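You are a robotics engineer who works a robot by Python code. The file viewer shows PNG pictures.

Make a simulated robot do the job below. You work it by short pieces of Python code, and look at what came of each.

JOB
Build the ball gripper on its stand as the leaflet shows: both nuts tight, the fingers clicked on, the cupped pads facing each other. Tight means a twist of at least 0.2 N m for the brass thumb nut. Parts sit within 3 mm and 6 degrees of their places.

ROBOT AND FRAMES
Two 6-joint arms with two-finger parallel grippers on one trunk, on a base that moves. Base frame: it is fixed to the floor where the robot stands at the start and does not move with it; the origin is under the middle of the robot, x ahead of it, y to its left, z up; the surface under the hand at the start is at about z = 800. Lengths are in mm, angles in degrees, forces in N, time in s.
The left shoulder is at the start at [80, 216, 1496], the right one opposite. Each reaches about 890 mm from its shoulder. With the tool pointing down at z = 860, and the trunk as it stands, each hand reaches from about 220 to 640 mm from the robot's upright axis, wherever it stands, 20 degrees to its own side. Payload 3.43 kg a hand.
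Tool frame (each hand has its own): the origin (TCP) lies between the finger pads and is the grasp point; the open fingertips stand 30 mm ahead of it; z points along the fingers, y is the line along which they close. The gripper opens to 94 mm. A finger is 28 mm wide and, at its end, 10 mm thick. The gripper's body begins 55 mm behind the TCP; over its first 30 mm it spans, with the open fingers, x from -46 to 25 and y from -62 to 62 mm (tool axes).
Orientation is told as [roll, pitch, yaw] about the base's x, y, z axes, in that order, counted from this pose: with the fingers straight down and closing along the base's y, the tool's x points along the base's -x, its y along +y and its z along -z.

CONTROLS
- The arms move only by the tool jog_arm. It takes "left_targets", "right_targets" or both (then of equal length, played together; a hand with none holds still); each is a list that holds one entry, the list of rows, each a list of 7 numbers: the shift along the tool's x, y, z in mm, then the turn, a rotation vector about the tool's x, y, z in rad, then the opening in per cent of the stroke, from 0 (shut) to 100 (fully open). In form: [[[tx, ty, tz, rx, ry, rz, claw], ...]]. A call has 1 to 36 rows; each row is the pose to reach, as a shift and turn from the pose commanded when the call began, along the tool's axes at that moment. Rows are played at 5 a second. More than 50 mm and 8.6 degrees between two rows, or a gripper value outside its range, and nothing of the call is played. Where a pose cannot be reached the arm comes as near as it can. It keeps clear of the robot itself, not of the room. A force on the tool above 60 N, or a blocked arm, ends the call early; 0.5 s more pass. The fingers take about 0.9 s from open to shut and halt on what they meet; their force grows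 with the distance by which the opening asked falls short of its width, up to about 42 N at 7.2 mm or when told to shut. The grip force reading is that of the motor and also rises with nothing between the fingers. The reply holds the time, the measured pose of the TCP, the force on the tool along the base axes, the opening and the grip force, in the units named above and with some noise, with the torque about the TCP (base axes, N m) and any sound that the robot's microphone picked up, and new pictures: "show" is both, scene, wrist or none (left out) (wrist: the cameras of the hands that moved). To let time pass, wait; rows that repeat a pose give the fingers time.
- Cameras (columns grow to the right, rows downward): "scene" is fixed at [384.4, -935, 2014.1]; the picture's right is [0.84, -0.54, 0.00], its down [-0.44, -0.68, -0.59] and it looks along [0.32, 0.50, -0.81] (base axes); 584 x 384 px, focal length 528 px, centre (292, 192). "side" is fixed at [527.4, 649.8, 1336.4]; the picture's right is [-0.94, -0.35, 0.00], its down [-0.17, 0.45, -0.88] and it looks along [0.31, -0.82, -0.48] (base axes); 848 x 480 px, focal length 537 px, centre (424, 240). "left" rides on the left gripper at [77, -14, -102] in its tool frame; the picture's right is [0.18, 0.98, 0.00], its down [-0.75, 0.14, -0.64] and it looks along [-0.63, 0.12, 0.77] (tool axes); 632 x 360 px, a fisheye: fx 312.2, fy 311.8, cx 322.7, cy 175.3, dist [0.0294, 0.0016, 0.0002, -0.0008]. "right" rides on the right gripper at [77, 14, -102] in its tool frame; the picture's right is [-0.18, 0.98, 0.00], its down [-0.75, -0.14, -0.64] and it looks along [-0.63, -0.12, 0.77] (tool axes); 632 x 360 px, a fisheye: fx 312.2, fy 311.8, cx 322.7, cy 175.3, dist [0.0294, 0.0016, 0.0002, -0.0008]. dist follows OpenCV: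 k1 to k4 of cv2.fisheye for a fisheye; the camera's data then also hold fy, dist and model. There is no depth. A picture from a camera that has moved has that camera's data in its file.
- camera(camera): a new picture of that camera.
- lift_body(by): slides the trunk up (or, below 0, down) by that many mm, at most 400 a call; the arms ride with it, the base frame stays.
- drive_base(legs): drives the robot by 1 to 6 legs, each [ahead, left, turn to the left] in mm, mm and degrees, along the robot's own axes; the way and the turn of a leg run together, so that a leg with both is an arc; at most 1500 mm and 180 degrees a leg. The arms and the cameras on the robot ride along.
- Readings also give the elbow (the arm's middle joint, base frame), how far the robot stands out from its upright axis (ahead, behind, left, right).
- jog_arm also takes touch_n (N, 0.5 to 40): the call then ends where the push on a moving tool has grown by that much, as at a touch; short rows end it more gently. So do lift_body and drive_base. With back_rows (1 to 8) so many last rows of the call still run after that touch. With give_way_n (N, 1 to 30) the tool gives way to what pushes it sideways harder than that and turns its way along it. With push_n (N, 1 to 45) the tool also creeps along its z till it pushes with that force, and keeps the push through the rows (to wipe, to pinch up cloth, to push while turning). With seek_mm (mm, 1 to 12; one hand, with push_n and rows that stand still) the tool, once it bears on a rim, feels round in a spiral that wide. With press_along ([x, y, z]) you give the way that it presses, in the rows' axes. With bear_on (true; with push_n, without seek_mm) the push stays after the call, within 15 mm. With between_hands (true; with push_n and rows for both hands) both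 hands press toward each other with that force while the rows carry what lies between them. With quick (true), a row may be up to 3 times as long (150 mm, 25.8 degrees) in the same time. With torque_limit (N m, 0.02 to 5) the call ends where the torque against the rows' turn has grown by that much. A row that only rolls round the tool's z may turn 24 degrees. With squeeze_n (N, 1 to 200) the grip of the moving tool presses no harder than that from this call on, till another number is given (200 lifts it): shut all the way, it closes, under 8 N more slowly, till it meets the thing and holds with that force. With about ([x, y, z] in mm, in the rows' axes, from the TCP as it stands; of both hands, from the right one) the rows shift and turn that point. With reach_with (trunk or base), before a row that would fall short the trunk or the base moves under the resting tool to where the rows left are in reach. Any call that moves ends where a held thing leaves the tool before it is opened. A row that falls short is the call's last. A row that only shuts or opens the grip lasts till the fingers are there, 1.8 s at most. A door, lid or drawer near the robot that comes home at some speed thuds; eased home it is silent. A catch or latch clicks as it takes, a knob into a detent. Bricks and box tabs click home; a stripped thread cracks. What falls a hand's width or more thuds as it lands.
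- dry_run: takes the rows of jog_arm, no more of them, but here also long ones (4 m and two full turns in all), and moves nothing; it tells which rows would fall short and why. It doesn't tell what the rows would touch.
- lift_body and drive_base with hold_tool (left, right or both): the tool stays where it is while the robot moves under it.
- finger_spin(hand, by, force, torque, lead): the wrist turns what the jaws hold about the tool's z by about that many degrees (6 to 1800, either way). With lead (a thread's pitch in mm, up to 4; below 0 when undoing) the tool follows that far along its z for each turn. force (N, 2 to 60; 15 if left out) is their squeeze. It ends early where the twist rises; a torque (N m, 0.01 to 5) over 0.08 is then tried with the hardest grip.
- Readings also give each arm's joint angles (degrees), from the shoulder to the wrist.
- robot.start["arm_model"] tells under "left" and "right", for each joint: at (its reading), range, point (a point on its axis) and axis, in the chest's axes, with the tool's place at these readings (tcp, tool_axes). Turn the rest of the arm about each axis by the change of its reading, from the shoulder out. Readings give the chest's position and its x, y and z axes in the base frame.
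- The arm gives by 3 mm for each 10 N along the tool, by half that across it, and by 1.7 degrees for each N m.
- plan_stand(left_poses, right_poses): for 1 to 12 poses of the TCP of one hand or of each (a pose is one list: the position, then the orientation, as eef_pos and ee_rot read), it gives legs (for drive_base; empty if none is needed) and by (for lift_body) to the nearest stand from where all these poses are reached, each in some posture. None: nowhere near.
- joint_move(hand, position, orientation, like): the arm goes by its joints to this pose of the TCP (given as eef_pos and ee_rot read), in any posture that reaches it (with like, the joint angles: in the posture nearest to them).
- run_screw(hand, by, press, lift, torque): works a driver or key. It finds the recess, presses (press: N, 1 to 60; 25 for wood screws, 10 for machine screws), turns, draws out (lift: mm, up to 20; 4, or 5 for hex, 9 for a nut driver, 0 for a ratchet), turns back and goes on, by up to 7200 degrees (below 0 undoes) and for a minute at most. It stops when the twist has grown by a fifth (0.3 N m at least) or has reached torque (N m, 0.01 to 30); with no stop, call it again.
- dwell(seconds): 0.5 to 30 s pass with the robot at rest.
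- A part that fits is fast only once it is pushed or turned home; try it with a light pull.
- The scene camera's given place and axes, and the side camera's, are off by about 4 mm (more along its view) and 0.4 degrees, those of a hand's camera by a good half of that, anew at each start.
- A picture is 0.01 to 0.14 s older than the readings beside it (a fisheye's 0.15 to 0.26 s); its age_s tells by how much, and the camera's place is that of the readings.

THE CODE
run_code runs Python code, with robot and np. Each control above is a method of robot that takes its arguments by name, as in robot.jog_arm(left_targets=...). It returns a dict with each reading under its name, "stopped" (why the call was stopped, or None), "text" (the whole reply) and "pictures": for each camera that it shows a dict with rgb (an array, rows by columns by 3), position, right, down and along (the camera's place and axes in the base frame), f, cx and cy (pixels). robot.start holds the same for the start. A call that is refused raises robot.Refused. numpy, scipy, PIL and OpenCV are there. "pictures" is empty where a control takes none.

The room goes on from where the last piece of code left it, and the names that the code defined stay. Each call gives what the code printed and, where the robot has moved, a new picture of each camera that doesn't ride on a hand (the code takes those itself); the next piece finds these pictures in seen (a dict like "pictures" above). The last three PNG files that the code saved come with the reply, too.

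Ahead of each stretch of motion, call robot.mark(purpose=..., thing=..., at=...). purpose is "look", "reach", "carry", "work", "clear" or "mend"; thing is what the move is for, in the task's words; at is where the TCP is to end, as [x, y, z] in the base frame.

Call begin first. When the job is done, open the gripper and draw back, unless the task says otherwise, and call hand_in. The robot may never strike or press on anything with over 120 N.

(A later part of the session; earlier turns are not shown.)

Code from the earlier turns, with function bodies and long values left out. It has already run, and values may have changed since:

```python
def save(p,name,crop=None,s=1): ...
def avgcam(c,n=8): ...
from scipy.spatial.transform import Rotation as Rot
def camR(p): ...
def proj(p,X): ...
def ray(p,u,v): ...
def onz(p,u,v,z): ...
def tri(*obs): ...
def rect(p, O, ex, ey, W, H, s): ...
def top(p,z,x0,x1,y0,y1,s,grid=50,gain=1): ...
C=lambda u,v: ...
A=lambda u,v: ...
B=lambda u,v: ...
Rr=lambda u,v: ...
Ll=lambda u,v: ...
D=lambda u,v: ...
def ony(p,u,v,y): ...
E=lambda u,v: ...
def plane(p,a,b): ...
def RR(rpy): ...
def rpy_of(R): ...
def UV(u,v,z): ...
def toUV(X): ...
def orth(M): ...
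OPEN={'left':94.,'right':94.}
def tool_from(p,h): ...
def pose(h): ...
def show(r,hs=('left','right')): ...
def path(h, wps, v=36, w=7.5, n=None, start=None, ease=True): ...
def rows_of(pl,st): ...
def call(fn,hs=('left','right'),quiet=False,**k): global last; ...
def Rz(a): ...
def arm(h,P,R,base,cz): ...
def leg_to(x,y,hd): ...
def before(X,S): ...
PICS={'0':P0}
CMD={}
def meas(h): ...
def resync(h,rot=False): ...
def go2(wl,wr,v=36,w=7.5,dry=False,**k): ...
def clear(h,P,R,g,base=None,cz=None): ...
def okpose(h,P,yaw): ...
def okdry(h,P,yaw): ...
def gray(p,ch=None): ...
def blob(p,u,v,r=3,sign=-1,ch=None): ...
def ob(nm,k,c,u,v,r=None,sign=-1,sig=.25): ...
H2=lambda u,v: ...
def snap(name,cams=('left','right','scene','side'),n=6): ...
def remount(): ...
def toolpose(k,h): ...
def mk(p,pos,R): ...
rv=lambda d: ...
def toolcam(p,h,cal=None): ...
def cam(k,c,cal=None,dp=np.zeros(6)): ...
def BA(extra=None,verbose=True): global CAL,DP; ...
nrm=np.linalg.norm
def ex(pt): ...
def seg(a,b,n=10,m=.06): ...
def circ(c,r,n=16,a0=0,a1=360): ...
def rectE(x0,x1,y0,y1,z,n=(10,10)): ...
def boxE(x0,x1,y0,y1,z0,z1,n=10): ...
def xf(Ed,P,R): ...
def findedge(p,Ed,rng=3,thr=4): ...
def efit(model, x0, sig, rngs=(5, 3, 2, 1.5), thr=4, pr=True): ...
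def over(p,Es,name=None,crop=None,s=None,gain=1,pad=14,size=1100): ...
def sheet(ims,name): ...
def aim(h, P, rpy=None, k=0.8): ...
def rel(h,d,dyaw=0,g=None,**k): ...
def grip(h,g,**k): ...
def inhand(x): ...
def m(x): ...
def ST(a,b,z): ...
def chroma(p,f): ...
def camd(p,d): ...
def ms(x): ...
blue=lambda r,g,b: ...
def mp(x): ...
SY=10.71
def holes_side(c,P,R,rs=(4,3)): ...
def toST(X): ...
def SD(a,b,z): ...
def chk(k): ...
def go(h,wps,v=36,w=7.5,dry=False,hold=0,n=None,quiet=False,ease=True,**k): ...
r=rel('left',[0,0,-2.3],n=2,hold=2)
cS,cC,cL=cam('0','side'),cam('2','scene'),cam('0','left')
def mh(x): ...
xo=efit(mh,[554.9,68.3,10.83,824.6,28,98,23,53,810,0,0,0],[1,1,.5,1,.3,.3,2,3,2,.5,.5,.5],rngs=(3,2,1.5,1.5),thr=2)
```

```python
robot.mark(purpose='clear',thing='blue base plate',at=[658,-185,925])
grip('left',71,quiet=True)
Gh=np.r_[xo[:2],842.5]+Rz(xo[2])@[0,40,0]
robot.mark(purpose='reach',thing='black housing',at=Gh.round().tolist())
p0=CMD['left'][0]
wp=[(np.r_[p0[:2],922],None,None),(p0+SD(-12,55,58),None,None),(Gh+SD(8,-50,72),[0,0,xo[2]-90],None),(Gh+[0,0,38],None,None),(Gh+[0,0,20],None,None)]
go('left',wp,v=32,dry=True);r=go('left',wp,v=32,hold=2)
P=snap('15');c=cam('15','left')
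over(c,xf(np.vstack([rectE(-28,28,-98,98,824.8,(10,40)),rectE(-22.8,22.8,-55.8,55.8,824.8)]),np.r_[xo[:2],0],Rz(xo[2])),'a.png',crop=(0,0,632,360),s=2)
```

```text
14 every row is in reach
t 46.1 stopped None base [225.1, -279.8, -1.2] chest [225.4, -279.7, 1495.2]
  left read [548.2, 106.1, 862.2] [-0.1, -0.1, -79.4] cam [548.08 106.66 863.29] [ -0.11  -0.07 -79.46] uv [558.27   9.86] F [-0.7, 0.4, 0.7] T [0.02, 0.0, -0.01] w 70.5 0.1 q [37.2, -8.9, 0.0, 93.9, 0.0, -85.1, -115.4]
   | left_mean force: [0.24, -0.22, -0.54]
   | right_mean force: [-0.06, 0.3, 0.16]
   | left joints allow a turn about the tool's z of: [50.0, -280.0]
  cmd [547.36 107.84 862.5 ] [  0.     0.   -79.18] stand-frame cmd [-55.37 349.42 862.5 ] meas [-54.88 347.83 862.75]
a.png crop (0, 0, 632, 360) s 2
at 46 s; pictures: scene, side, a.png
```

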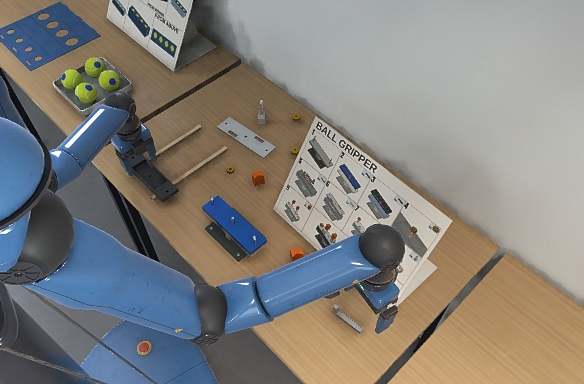

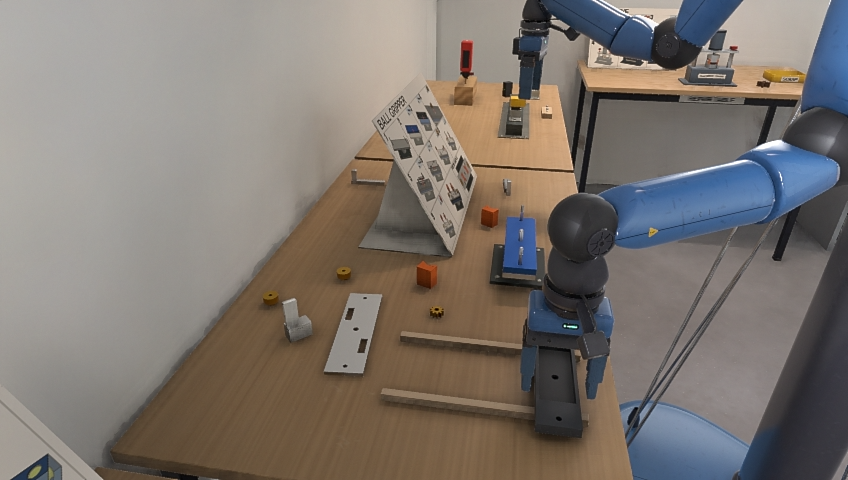

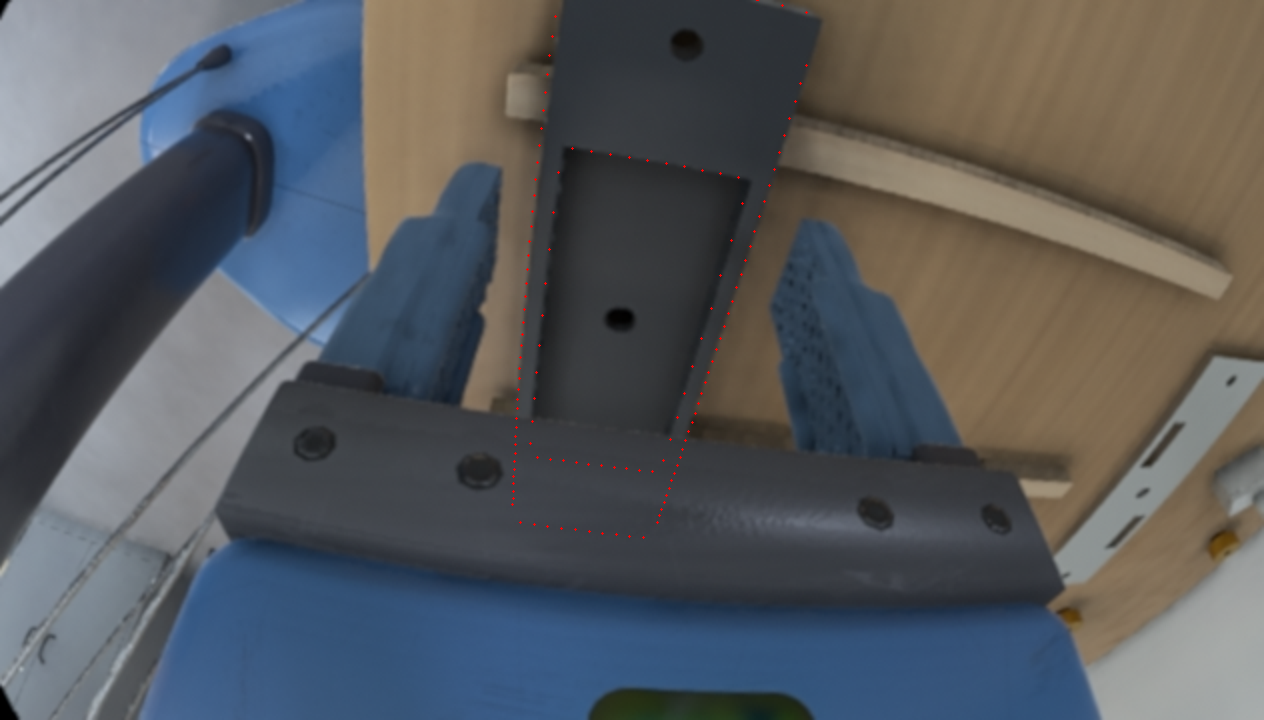

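```python
r=rel('left',SD(.5,1,-20),v=10,quiet=True)
r=grip('left',0)
P=snap('16',('left',))
tc=toolcam(P['left'],'left')
def m(x):
    w=28;l=98;pw=x[7]
    E=np.vstack([seg([w,l-3,0],[w,-10,0],30),seg([-w,l-8,0],[-w,-10,0],30),circ([0,85,0],x[6],20),seg([-pw,x[8],0],[pw,x[8],0]),seg([pw,55,0],[pw,-10,0],20),seg([-pw,55,0],[-pw,-10,0],20),circ([0,0,-x[9]],x[10],16)])
    return [(tc,xf(E,*inhand(x)))]
xh=efit(m,[-40,0,18,0,0,0,3.5,22.8,56,10.5,4.2],[3,2,2,.2,.3,1,1,1,1,2,1],thr=2);over(tc,m(xh)[0][1],'a.png',gain=2.2)
```

```text
t 48.8 stopped None base [225.0, -279.8, -1.2] chest [225.4, -279.5, 1495.2]
  left read [546.4, 107.8, 842.1] [-0.2, 0.0, -79.4] cam [546.87 107.2  842.78] [ -0.07  -0.13 -79.38] uv [557.18  10.61] F [-1.0, -0.1, -0.8] T [-0.04, -0.05, -0.06] w 55.7 41.9 q [37.6, -8.0, 0.0, 89.3, 0.0, -81.5, -115.8]
   | left_mean force: [-0.3, 0.09, 0.08]
   | right_mean force: [0.1, -0.06, -0.18]
   | left joints allow a turn about the tool's z of: [50.0, -280.0]
  cmd [547.66 108.92 842.5 ] [  0.     0.   -79.18] stand-frame cmd [-54.87 350.42 842.5 ] meas [-56.14 349.22 842.44]
fit [-41.27   0.03  18.39   0.02  -0.07   0.13   3.56  22.98  56.07  10.43   4.44] +- [0.06 0.04 0.19 0.17 0.17 0.04 0.03 0.04 0.08 0.24 0.06] med res px 0.2 n [146]
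a.png crop (241, 15, 429, 225) s 5
at 49 s; pictures: scene, side, a.png
```

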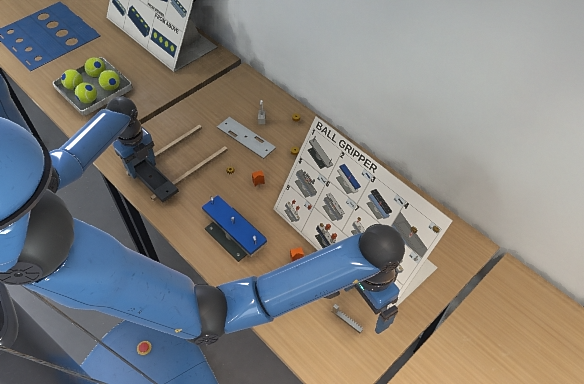

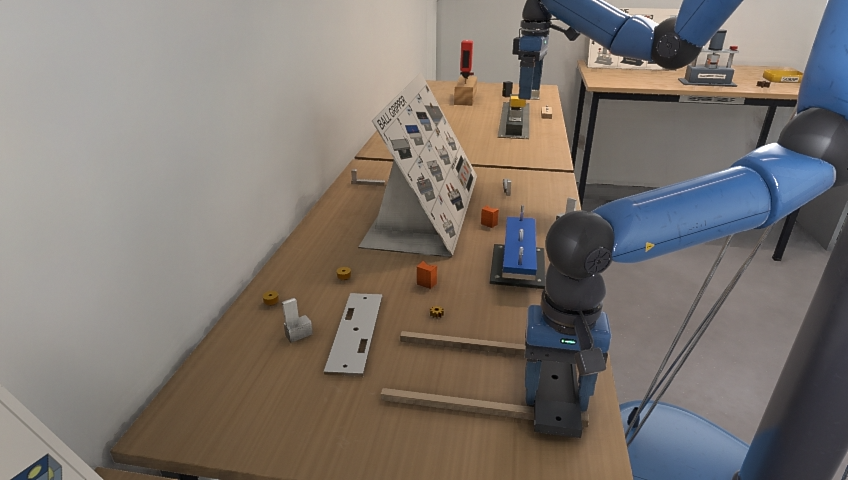

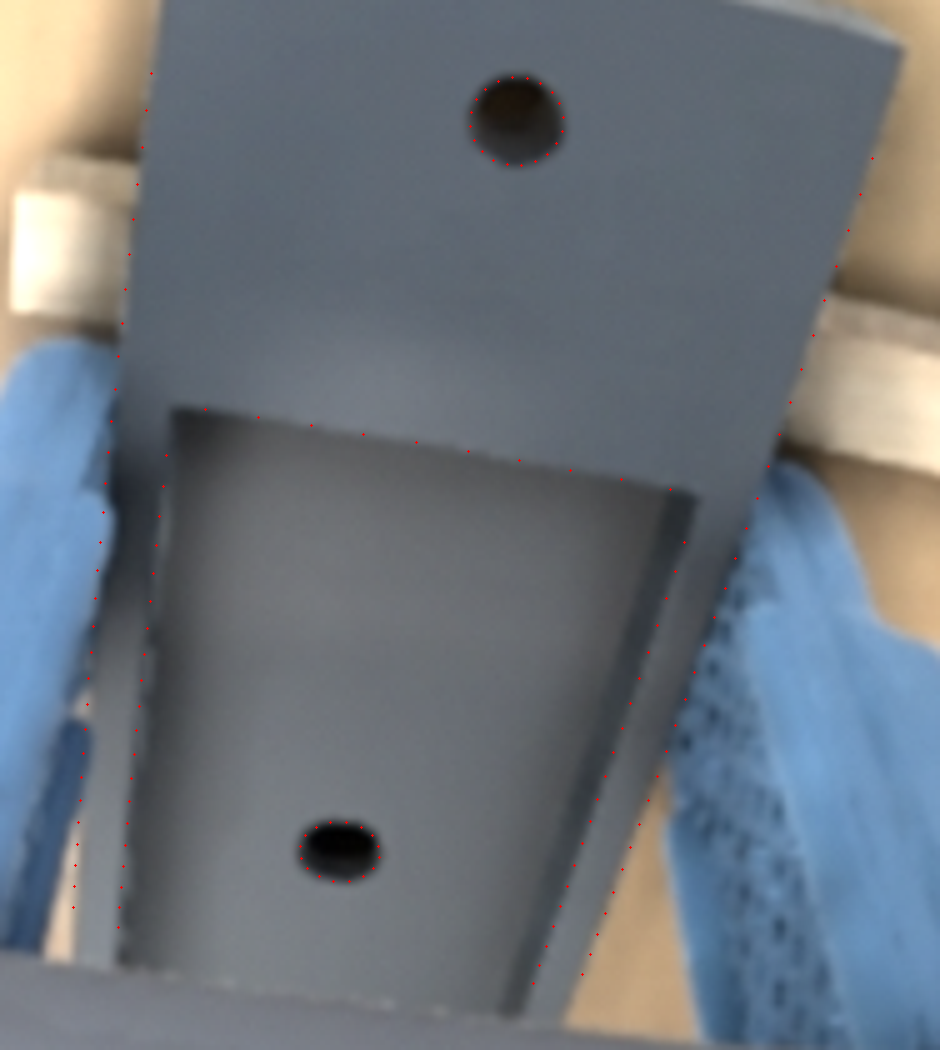

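```python
ph,Rh=inhand(xh)
robot.mark(purpose='carry',thing='black housing',at=[658,-186,885])
p0=CMD['left'][0];T=ST(-.6,40.4,921.5)
wp=[(p0+[0,0,45],None,None),(p0+SD(12,-50,92),None,None),(T+SD(0,25,24),[0,0,-78.95],None),(T+[0,0,16],None,None),(T,None,None)]
r=go('left',wp,v=28,hold=2);chk('17')
```

```text
t 52.5 stopped None base [225.1, -279.8, -1.2] chest [225.4, -279.2, 1495.2]
  left read [657.4, -186.7, 920.9] [0.2, 0.2, -78.8] cam [ 658.42 -186.18  923.06] [  0.16   0.07 -78.82] uv [ 616.09 -297.69] F [-0.1, -0.3, -2.2] T [0.03, 0.03, 0.0] w 55.7 41.8 q [-18.1, 1.7, 0.0, 93.6, -0.2, -95.1, -59.5]
   | left_mean force: [-0.05, -0.18, -1.96]
   | right_mean force: [0.1, -0.35, 0.12]
   | left joints allow a turn about the tool's z of: [110.0, -230.0]
  cmd [ 658.6  -185.62  921.5 ] [  0.     0.   -78.95] stand-frame cmd [ -0.6  40.4 921.5] meas [ -1.43  39.72 921.98]
side [array([ -1.85,  83.87, 903.59]), array([ -0.11, -84.36, 903.37])] 11.302250482271067 kin [ -1.53  83.5  903.59] [ -0.47 -86.5  903.37]
at 53 s; pictures: scene, side, a.png
```

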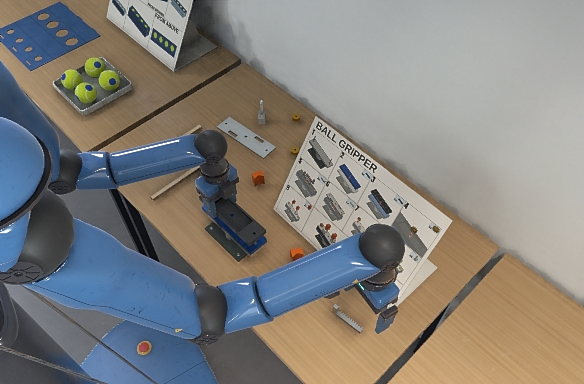

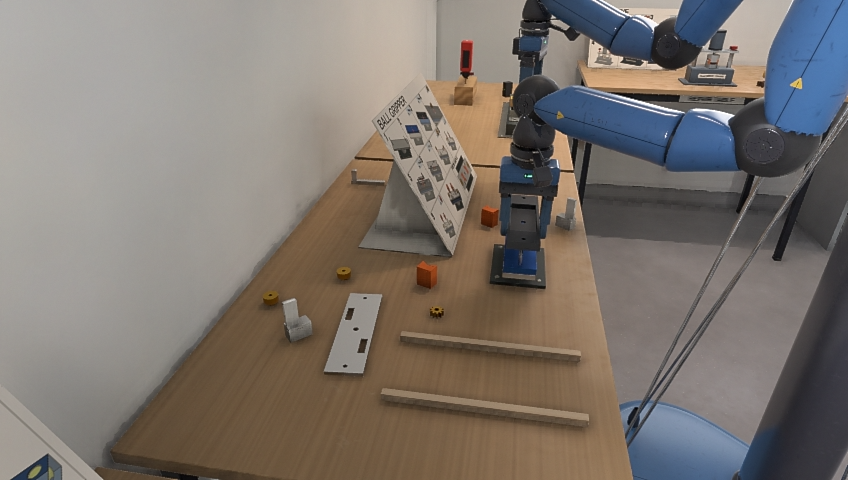

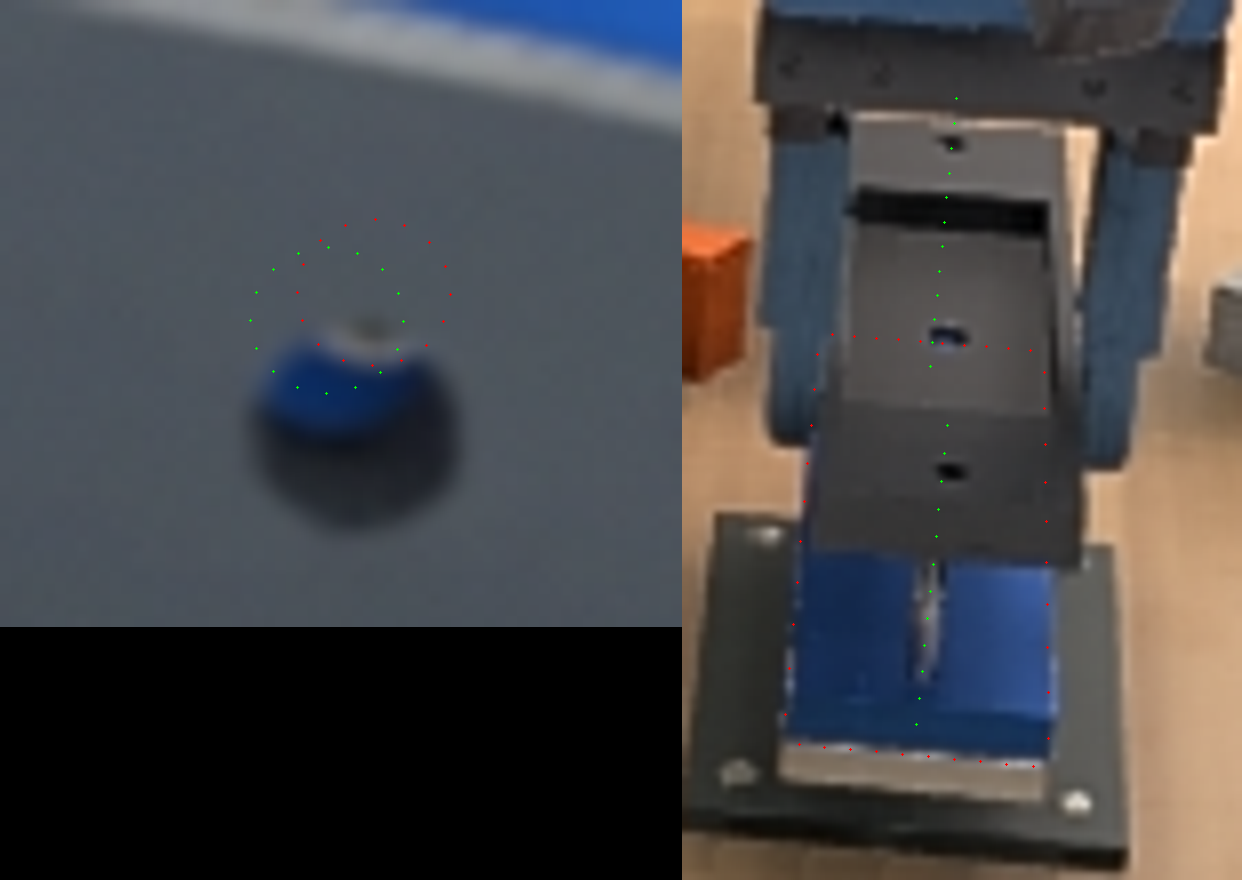

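```python
r=rel('left',SD(1.2,.7,-2),-.3,n=2,hold=2);chk('18')
```

```text
t 53.4 stopped None base [225.1, -279.8, -1.2] chest [225.6, -279.6, 1495.2]
  left read [658.3, -184.4, 919.2] [-0.1, -0.1, -79.0] cam [ 661.42 -185.53  920.57] [ -0.06   0.1  -79.06] uv [ 619.16 -297.57] F [-0.5, 0.7, -1.2] T [0.04, -0.04, 0.01] w 55.7 41.8 q [-17.6, 2.0, 0.0, 92.9, 0.0, -95.0, -60.3]
   | left_mean force: [0.38, 0.36, -1.35]
   | right_mean force: [-0.48, 0.16, -0.06]
   | left joints allow a turn about the tool's z of: [110.0, -230.0]
  cmd [ 659.65 -184.7   919.5 ] [  0.     0.   -79.25] stand-frame cmd [  0.6  41.1 919.5] meas [  0.76  40.8  919.89]
side [array([  0.59,  84.35, 901.37]), array([  1.24, -82.84, 901.65])] 10.934655946212219 kin [  0.75  84.53 901.37] [  1.16 -85.47 901.65]
at 53 s; pictures: scene, side, a.png
```

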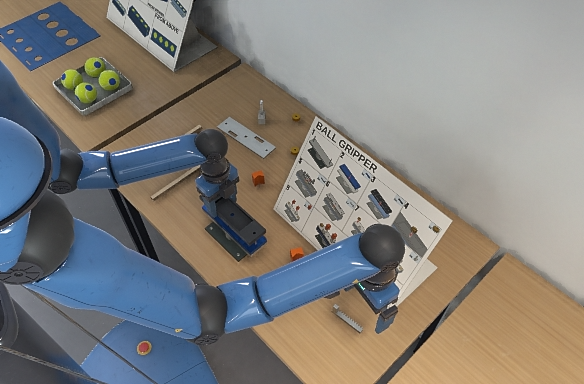

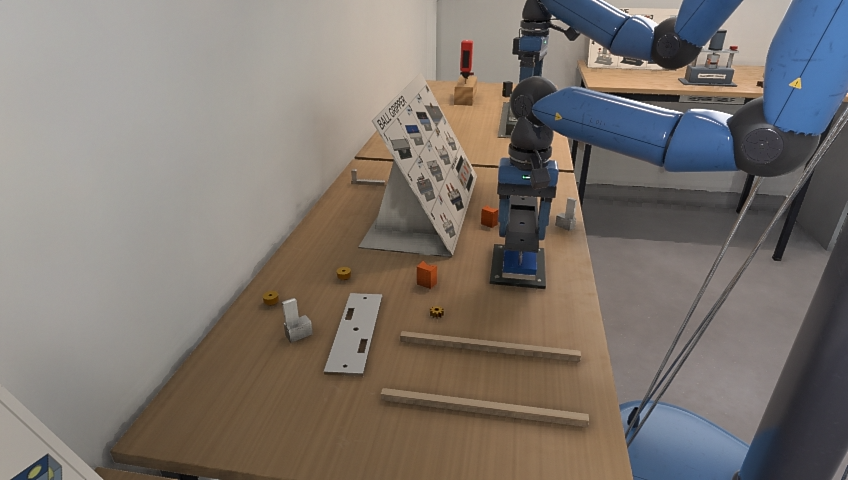

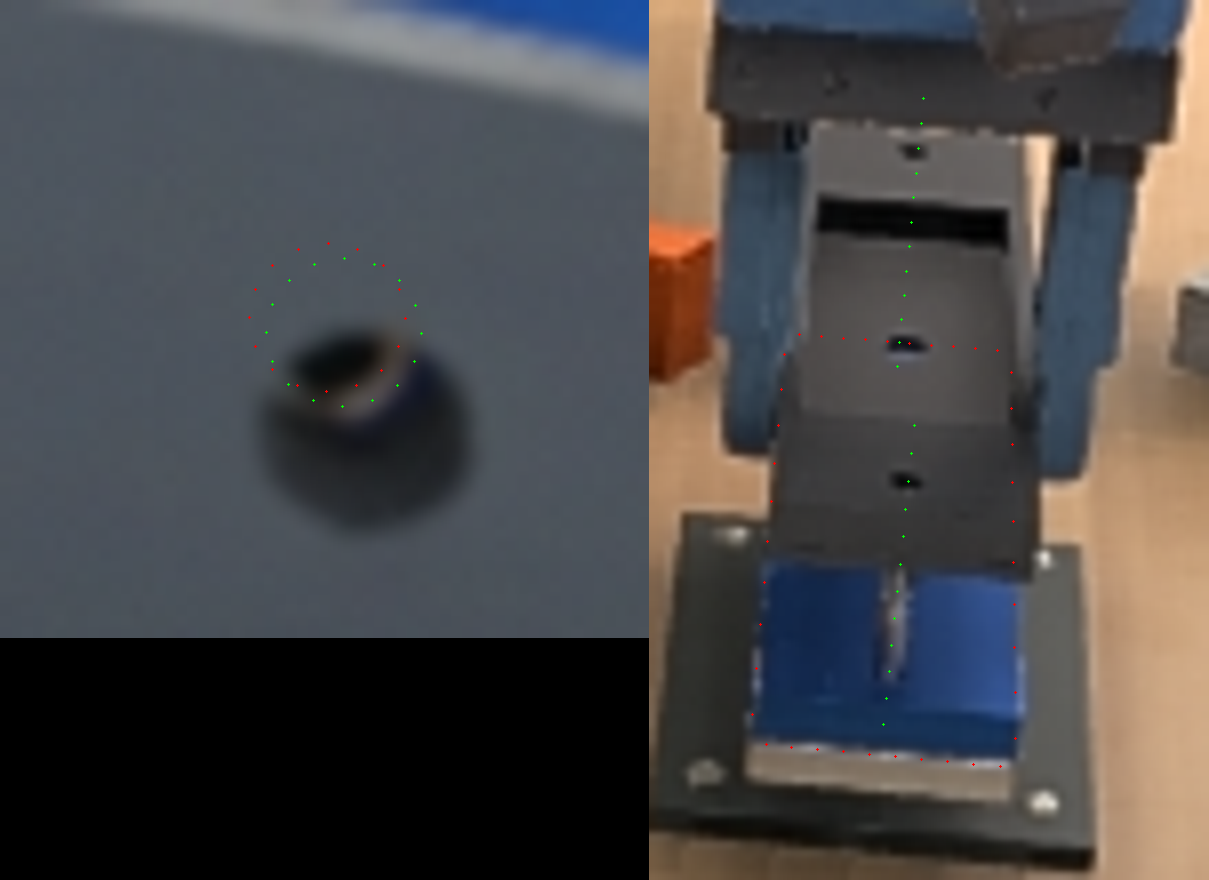

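```python
r=rel('left',SD(-.4,-.1,-6),v=1.8,touch_n=5)
if not r['stopped']: r=rel('left',SD(-.2,0,-26),v=4,touch_n=9)
if not r['stopped']: r=rel('left',[0,0,-3.5],n=3,hold=2)
chk('19')
```

```text
t 54.8 stopped None base [225.0, -279.8, -1.2] chest [225.5, -279.6, 1495.2]
  left read [659.5, -185.8, 913.7] [-0.1, 0.0, -79.2] cam [ 659.97 -186.12  913.88] [ -0.14  -0.07 -79.2 ] uv [ 617.62 -297.9 ] F [-1.5, 0.1, -0.5] T [-0.01, 0.03, -0.15] w 55.7 42.2 q [-17.6, 2.0, 0.0, 91.7, 0.0, -93.9, -60.4]
   | left joints allow a turn about the tool's z of: [110.0, -230.0]
  cmd [ 659.28 -184.88  913.5 ] [  0.     0.   -79.25] stand-frame cmd [  0.2  41.  913.5] meas [  0.45  39.85 913.79]
t 56.3 stopped stopped in row 5 (left hand): the force on the tool changed by as much as was asked; the commanded pose now lies on the row's line, as far along as the tool got base [225.1, -279.8, -1.2] chest [225.4, -279.6, 1495.1]
  left read [659.4, -185.4, 904.8] [-0.1, -0.2, -79.1] cam [ 661.19 -185.99  905.86] [ -0.07  -0.19 -79.15] uv [ 618.84 -297.97] F [-0.8, -1.3, -1.6] T [-0.05, 0.0, -0.06] w 55.7 42.0 q [-17.5, 2.1, 0.0, 90.2, 0.3, -92.3, -60.6]
   | left joints allow a turn about the tool's z of: [110.0, -230.0]
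   | stopped in row 5 (left hand): the force on the tool changed by as much as was asked; the commanded pose now lies on the row's line, as far along as the tool got
  cmd [ 659.22 -184.89  905.31] [  0.     0.   -79.25] stand-frame cmd [  0.14  41.   905.31] meas [  1.05  40.01 905.33]
side [array([  3.91,  83.04, 886.68]), array([  0.99, -93.85, 887.48])] 9.766715883246025 kin [  1.1   83.68 886.68] [  1.24 -86.32 887.48]
at 56 s; pictures: scene, side, a.png
```

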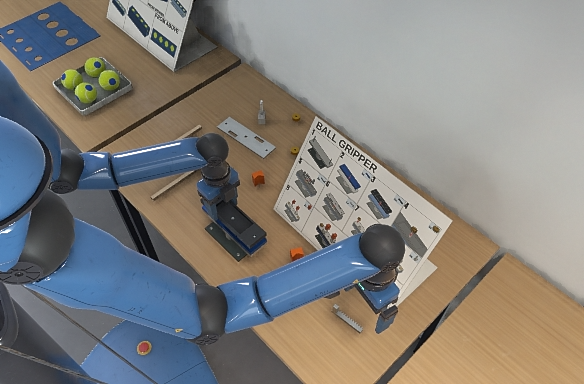

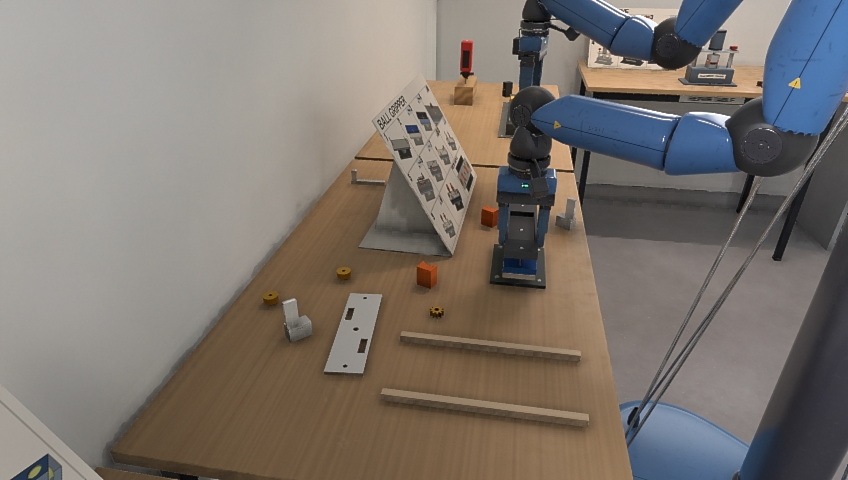

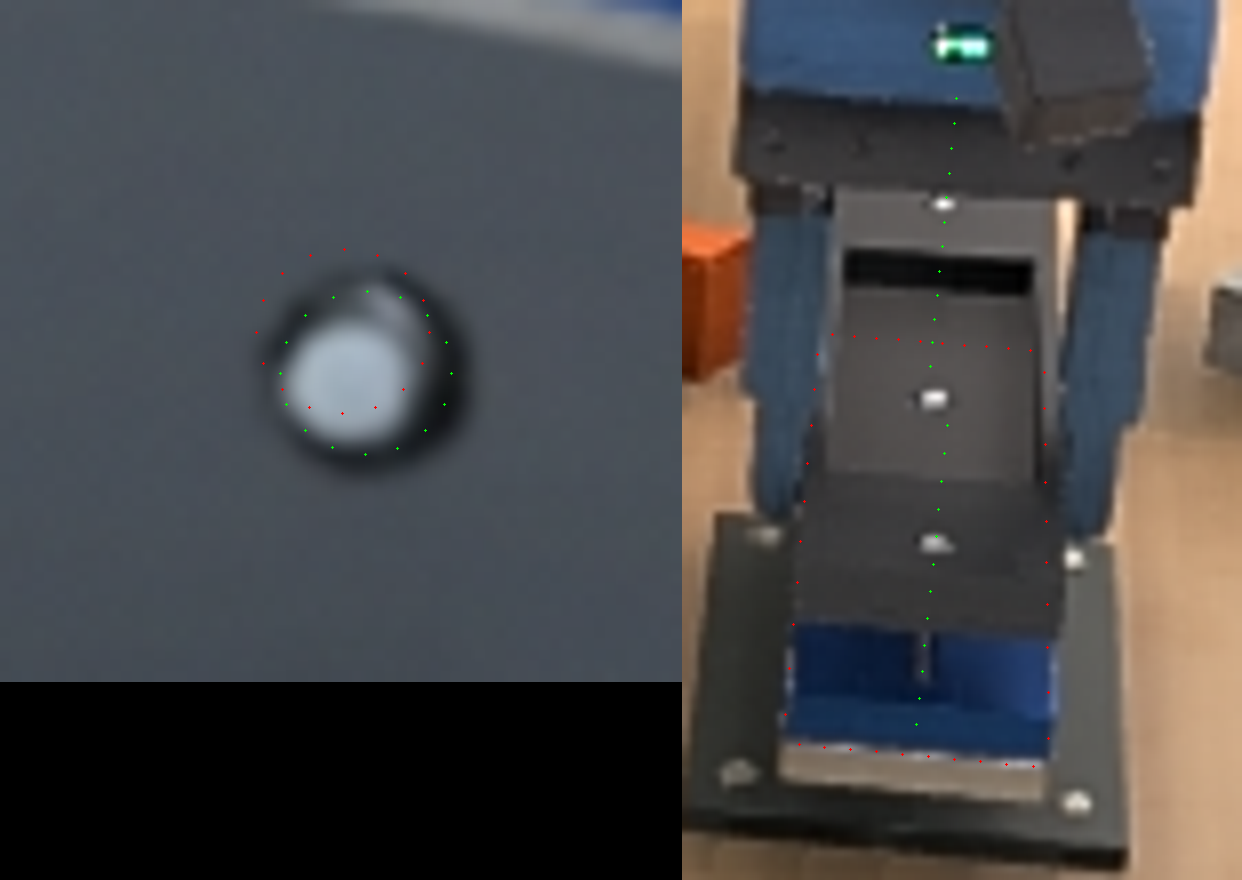

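```python
p0=CMD['left'][0]+SD(-.7,-.5,0)
r=go('left',[(p0-[0,0,2],None,None),(p0-[0,0,17.5],None,None)],v=3,touch_n=12)
if not r['stopped']: r=rel('left',[0,0,-3.8],n=3,hold=2)
chk('19')
```

```text
t 58.4 stopped stopped in row 8 (left hand): the force on the tool changed by as much as was asked; the commanded pose now lies on the row's line, as far along as the tool got base [225.1, -279.8, -1.2] chest [226.0, -280.1, 1494.9]
  left read [657.7, -185.2, 895.8] [0.0, -1.3, -78.9] cam [ 659.44 -186.11  895.97] [ -0.01  -1.35 -78.87] uv [ 617.1 -297.8] F [0.0, 1.3, -2.5] T [-0.36, -0.04, 0.03] w 55.7 41.2 q [-17.1, 1.8, 0.0, 88.8, 1.1, -90.0, -60.6]
   | left joints allow a turn about the tool's z of: [110.0, -230.0]
   | stopped in row 8 (left hand): the force on the tool changed by as much as was asked; the commanded pose now lies on the row's line, as far along as the tool got
  cmd [ 658.62 -185.51  895.85] [  0.     0.   -79.25] stand-frame cmd [ -0.56  40.5  895.85] meas [ -0.64  40.37 895.89]
side [array([ -5.5 ,  86.65, 876.38]), array([  -0.49, -120.63,  880.52])] 12.095098614581971 kin [ -0.73  83.66 876.38] [  0.09 -86.29 880.52]
at 58 s; pictures: scene, side, a.png
```

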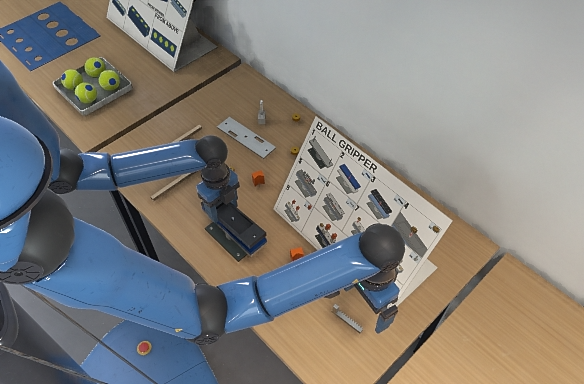

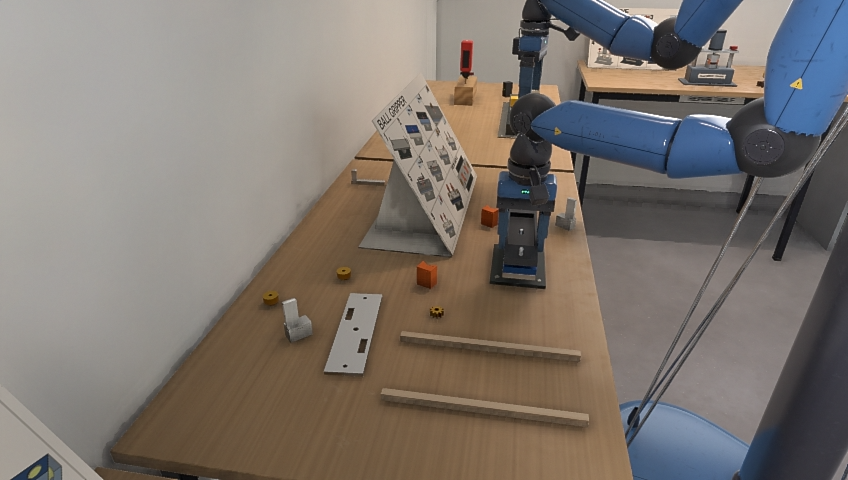

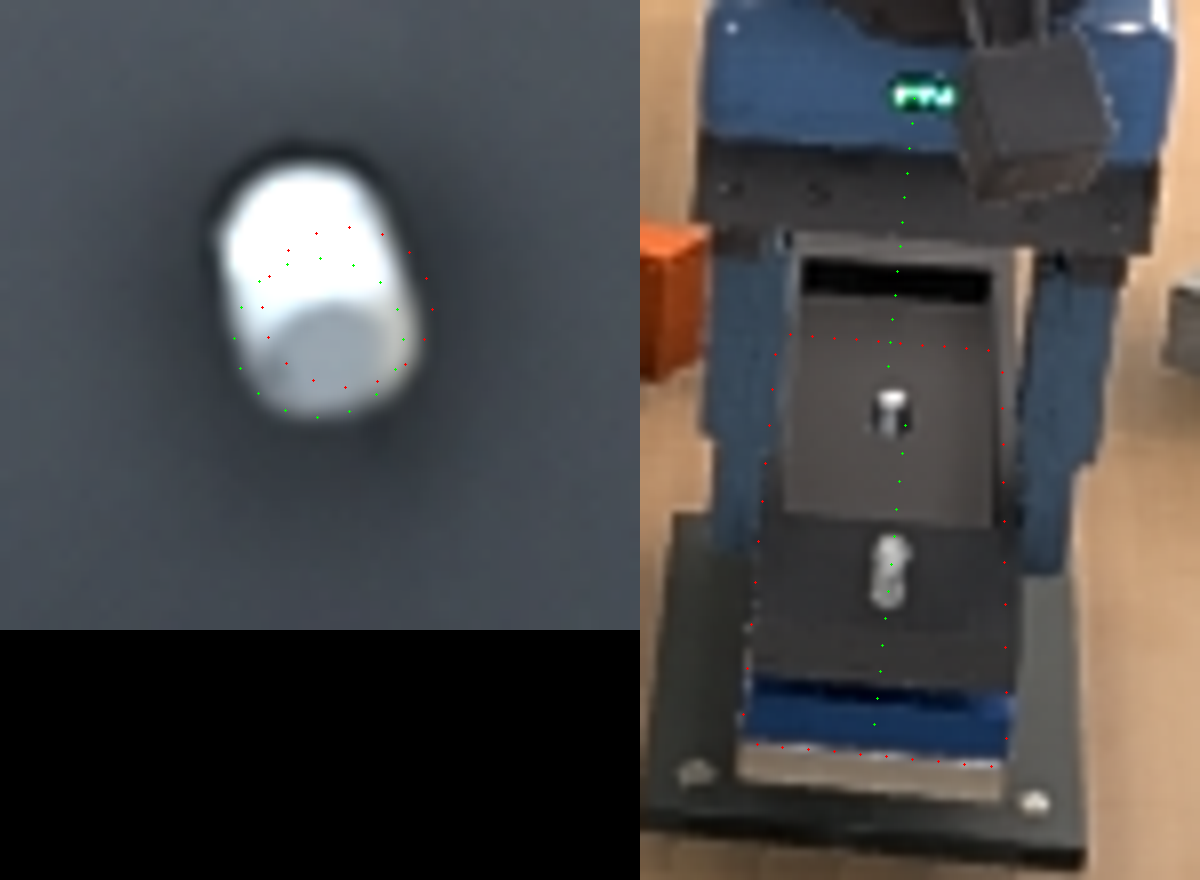

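```python
P=snap('20');tc=toolcam(P['left'],'left')
def m2(x):
    w=28;l=98;pw=23
    E=np.vstack([seg([w,l-3,0],[w,-10,0],30),seg([-w,l-8,0],[-w,-10,0],30),seg([-pw,56.07,0],[pw,56.07,0]),seg([pw,55,0],[pw,-10,0],20),seg([-pw,55,0],[-pw,-10,0],20)])
    return [(tc,xf(E,*inhand(x)))]
x2=efit(m2,xh[:6],[3,2,2,.5,4,1],thr=2);over(tc,m2(x2)[0][1],'a.png',gain=2)
save(P['scene'],'b.png',(190,170,290,270),10)
```

```text
fit [-40.79   0.01  16.07  -0.06  -3.58   0.2 ] +- [0.09 0.05 0.22 0.41 0.19 0.06] med res px 0.24 n [109]
a.png crop (240, 12, 427, 228) s 5
at 58 s; pictures: a.png, b.png
```

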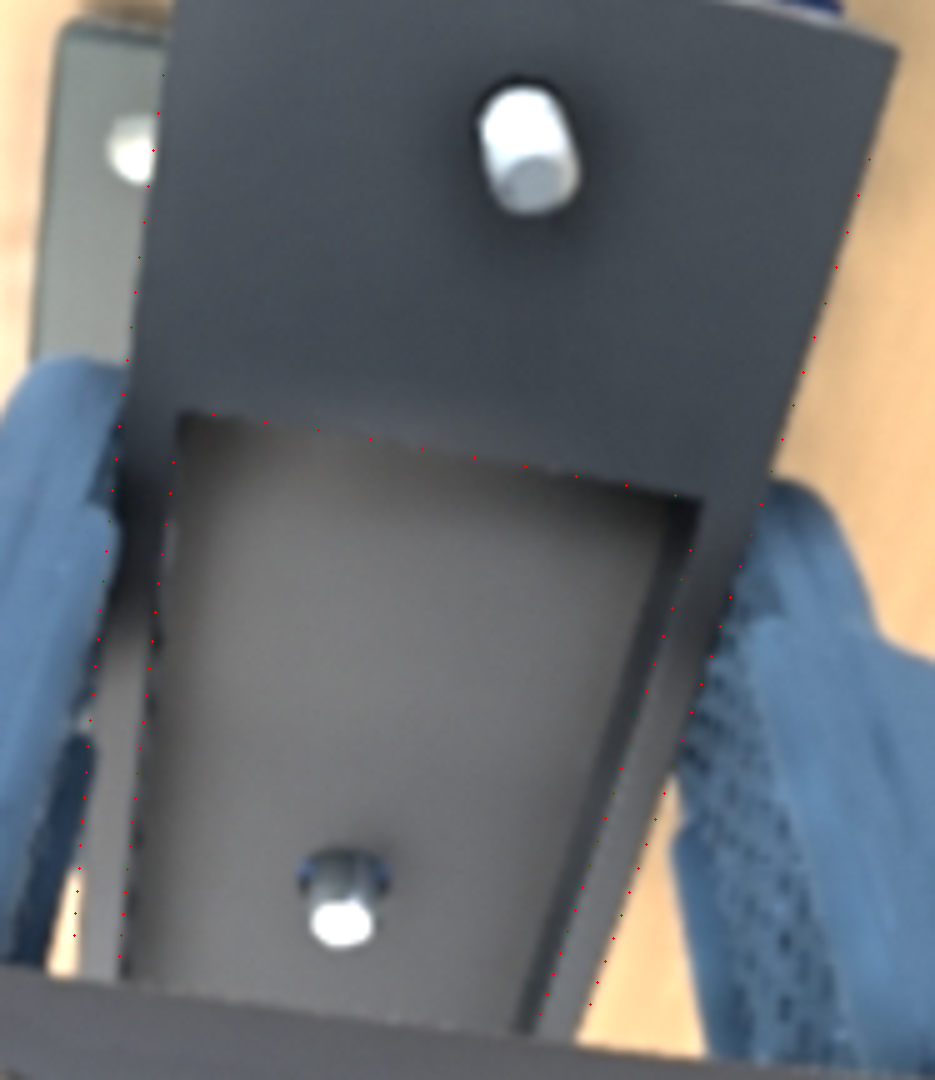

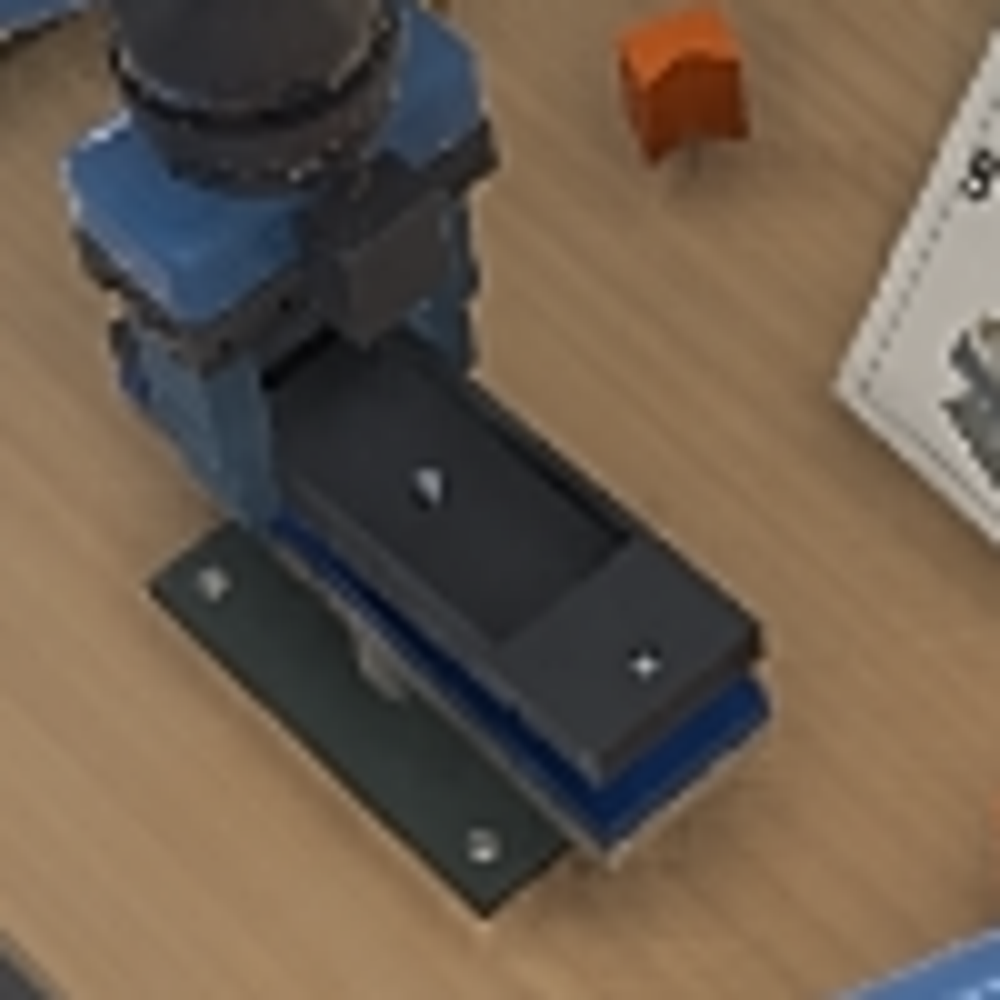

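```python
robot.mark(purpose='mend',thing='black housing',at=[658,-187,903])
P_,R_=CMD['left'];ph2,Rh2=inhand(x2)
print('now',Rot.from_matrix(Rz(SY).T@meas('left')[1]@Rh2).as_euler('xyz',degrees=True))
Rn=Rz(.1)@R_@rv([0,3.5,0]);print('new',Rot.from_matrix(Rz(SY).T@Rn@Rh2).as_euler('xyz',degrees=True))
Pm,Rm=meas('left');nh=lambda P,R:toST(P+R@(ph2+Rh2@[0,85,-7.2]));fh=lambda P,R:toST(P+R@(ph2+Rh2@[0,-85,-14.4]))
print('near mid',nh(Pm,Rm),'far bottom',fh(Pm,Rm))
Pn=ST(-.4,84.5,870.2+7.2)-Rn@(ph2+Rh2@[0,85,-7.2]);print(toST(Pn),fh(Pn,Rn))
r=go('left',[(Pn,Rn,None)],n=7,hold=2)
ph,Rh=ph2,Rh2;chk('21');tc=toolcam(PICS['21']['left'],'left');x2=efit(m2,x2,[3,2,2,.5,4,1],thr=2);ph2,Rh2=inhand(x2);print(nh(*meas('left')),fh(*meas('left')))
```

```text
now [-4.91 -0.06  0.21]
new [-0.08 -0.05 -0.06]
near mid [ -0.63  83.28 866.32] far bottom [ -0.02 -86.71 873.69]
[ -0.6   39.25 903.25] [ -0.57 -85.51 870.45]
t 60.2 stopped None base [225.0, -279.8, -1.2] chest [226.0, -279.9, 1495.7]
  left read [659.2, -187.7, 903.3] [0.1, 3.6, -79.2] cam [ 659.4  -187.94  903.14] [  0.15   3.64 -79.21] uv [ 616.74 -299.58] F [0.2, -0.8, -1.1] T [0.04, 0.0, -0.01] w 55.7 41.7 q [-19.6, 3.1, 0.0, 88.6, -3.1, -93.6, -58.5]
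   | left_mean force: [-0.09, -0.77, -1.67]
   | right_mean force: [-0.47, 0.07, -0.23]
   | left joints allow a turn about the tool's z of: [110.0, -230.0]
  cmd [ 658.82 -186.75  903.25] [  0.     3.5  -79.15] stand-frame cmd [ -0.6   39.25 903.25] meas [ -0.33  38.11 903.22]
side [array([ -1.38, 107.51, 884.66]), array([ -0.33, -84.06, 884.57])] 11.024847144231611 kin [ -0.04  83.41 884.66] [ -0.4  -86.59 884.57]
fit [-40.67  -0.05  15.79  -0.15  -3.9    0.27] +- [0.09 0.05 0.22 0.43 0.2  0.06] med res px 0.2 n [108]
[  0.04  83.48 877.28] [ -0.52 -86.55 870.9 ]
at 60 s; pictures: scene, side, a.png
```

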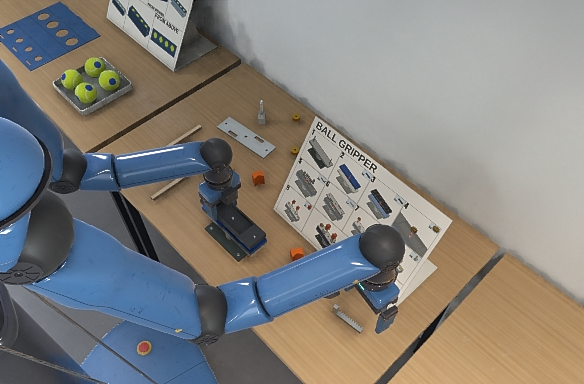

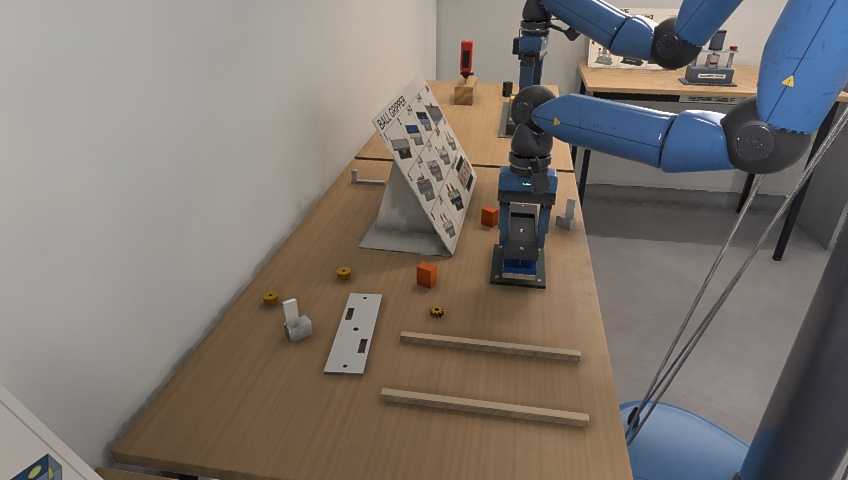

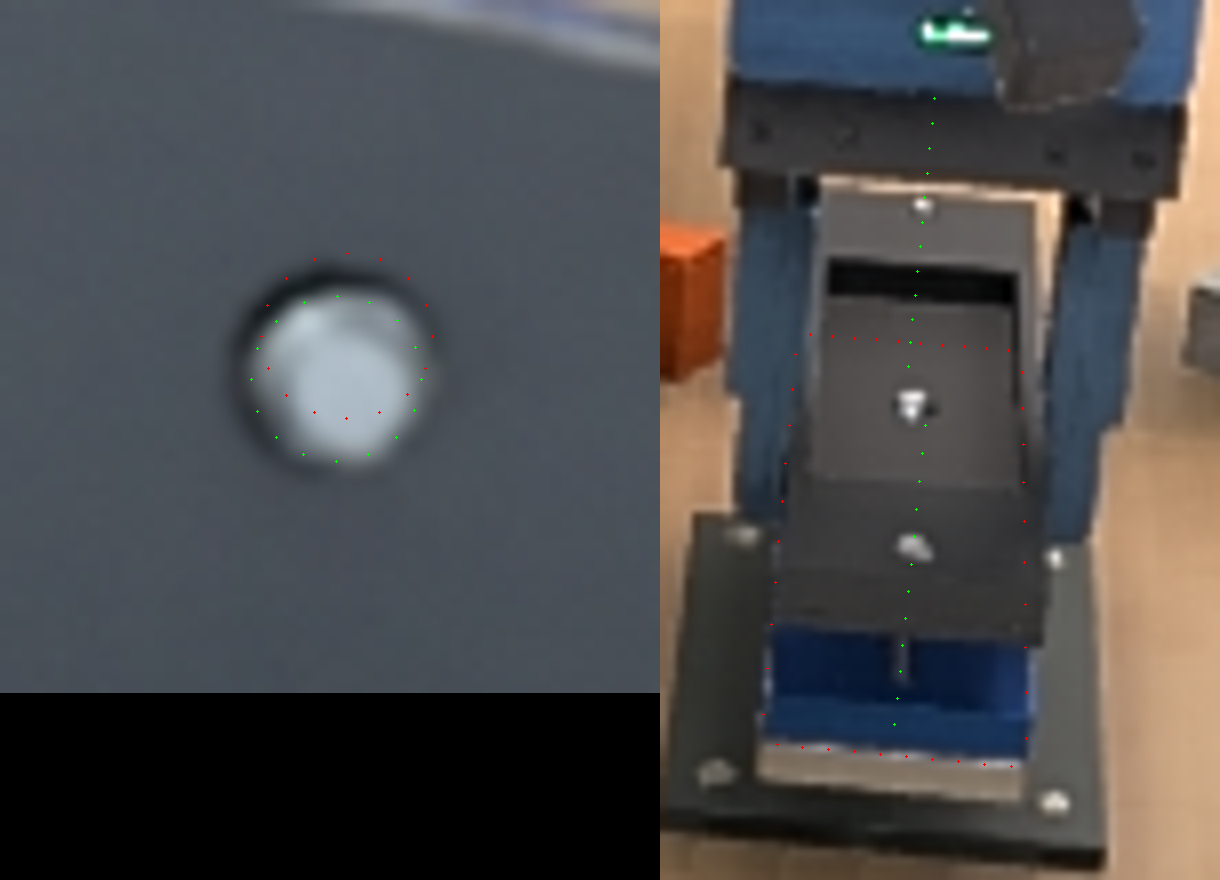

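```python
robot.mark(purpose='carry',thing='black housing',at=[659,-187,885])
r=rel('left',SD(.25,0,-6),v=2,touch_n=4)
if not r['stopped'] and abs(r['left_ft_torque'][0])<.2: r=rel('left',[0,0,-14],v=2.5,touch_n=5)
chk('22');tc=toolcam(PICS['22']['left'],'left');x2=efit(m2,x2,[3,2,2,.5,4,1],thr=2);ph2,Rh2=inhand(x2);print(nh(*meas('left')),fh(*meas('left')))
```

```text
t 61.4 stopped None base [225.1, -279.8, -1.2] chest [226.1, -279.7, 1495.7]
  left read [659.9, -186.7, 897.1] [0.1, 3.6, -79.2] cam [ 660.14 -186.89  898.58] [  0.05   3.5  -79.15] uv [ 617.65 -298.68] F [-0.3, -0.3, -0.4] T [0.04, 0.03, 0.0] w 55.7 41.8 q [-19.6, 3.3, 0.0, 87.4, -3.1, -92.5, -58.5]
   | left joints allow a turn about the tool's z of: [110.0, -230.0]
  cmd [ 659.06 -186.7   897.25] [  0.     3.5  -79.15] stand-frame cmd [ -0.35  39.25 897.25] meas [  0.57  38.98 897.84]
t 63.3 stopped stopped in row 7 (left hand): the force on the tool changed by as much as was asked; the commanded pose now lies on the row's line, as far along as the tool got base [225.1, -279.8, -1.2] chest [226.4, -279.7, 1495.7]
  left read [658.3, -187.5, 887.7] [0.1, 3.6, -79.2] cam [ 658.69 -187.57  889.17] [  0.03   3.59 -79.23] uv [ 616.11 -299.1 ] F [0.2, -0.2, -0.5] T [0.06, 0.03, 0.0] w 55.7 41.5 q [-19.7, 3.5, 0.0, 85.4, -3.1, -90.7, -58.3]
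   | left joints allow a turn about the tool's z of: [110.0, -230.0]
   | stopped in row 7 (left hand): the force on the tool changed by as much as was asked; the commanded pose now lies on the row's line, as far along as the tool got
  cmd [ 659.06 -186.7   888.41] [  0.     3.5  -79.15] stand-frame cmd [ -0.35  39.25 888.41] meas [ -1.07  38.53 888.44]
side [array([ -1.43,  85.01, 869.86]), array([  1.25, -83.58, 869.83])] 11.620707865387521 kin [ -0.8   83.83 869.86] [ -1.16 -86.17 869.83]
fit [-40.66  -0.06  15.81  -0.24  -3.89   0.27] +- [0.09 0.05 0.2  0.44 0.19 0.06] med res px 0.22 n [107]
[ -0.71  83.9  862.48] [ -1.28 -86.13 856.15]
at 63 s; pictures: scene, side, a.png
```

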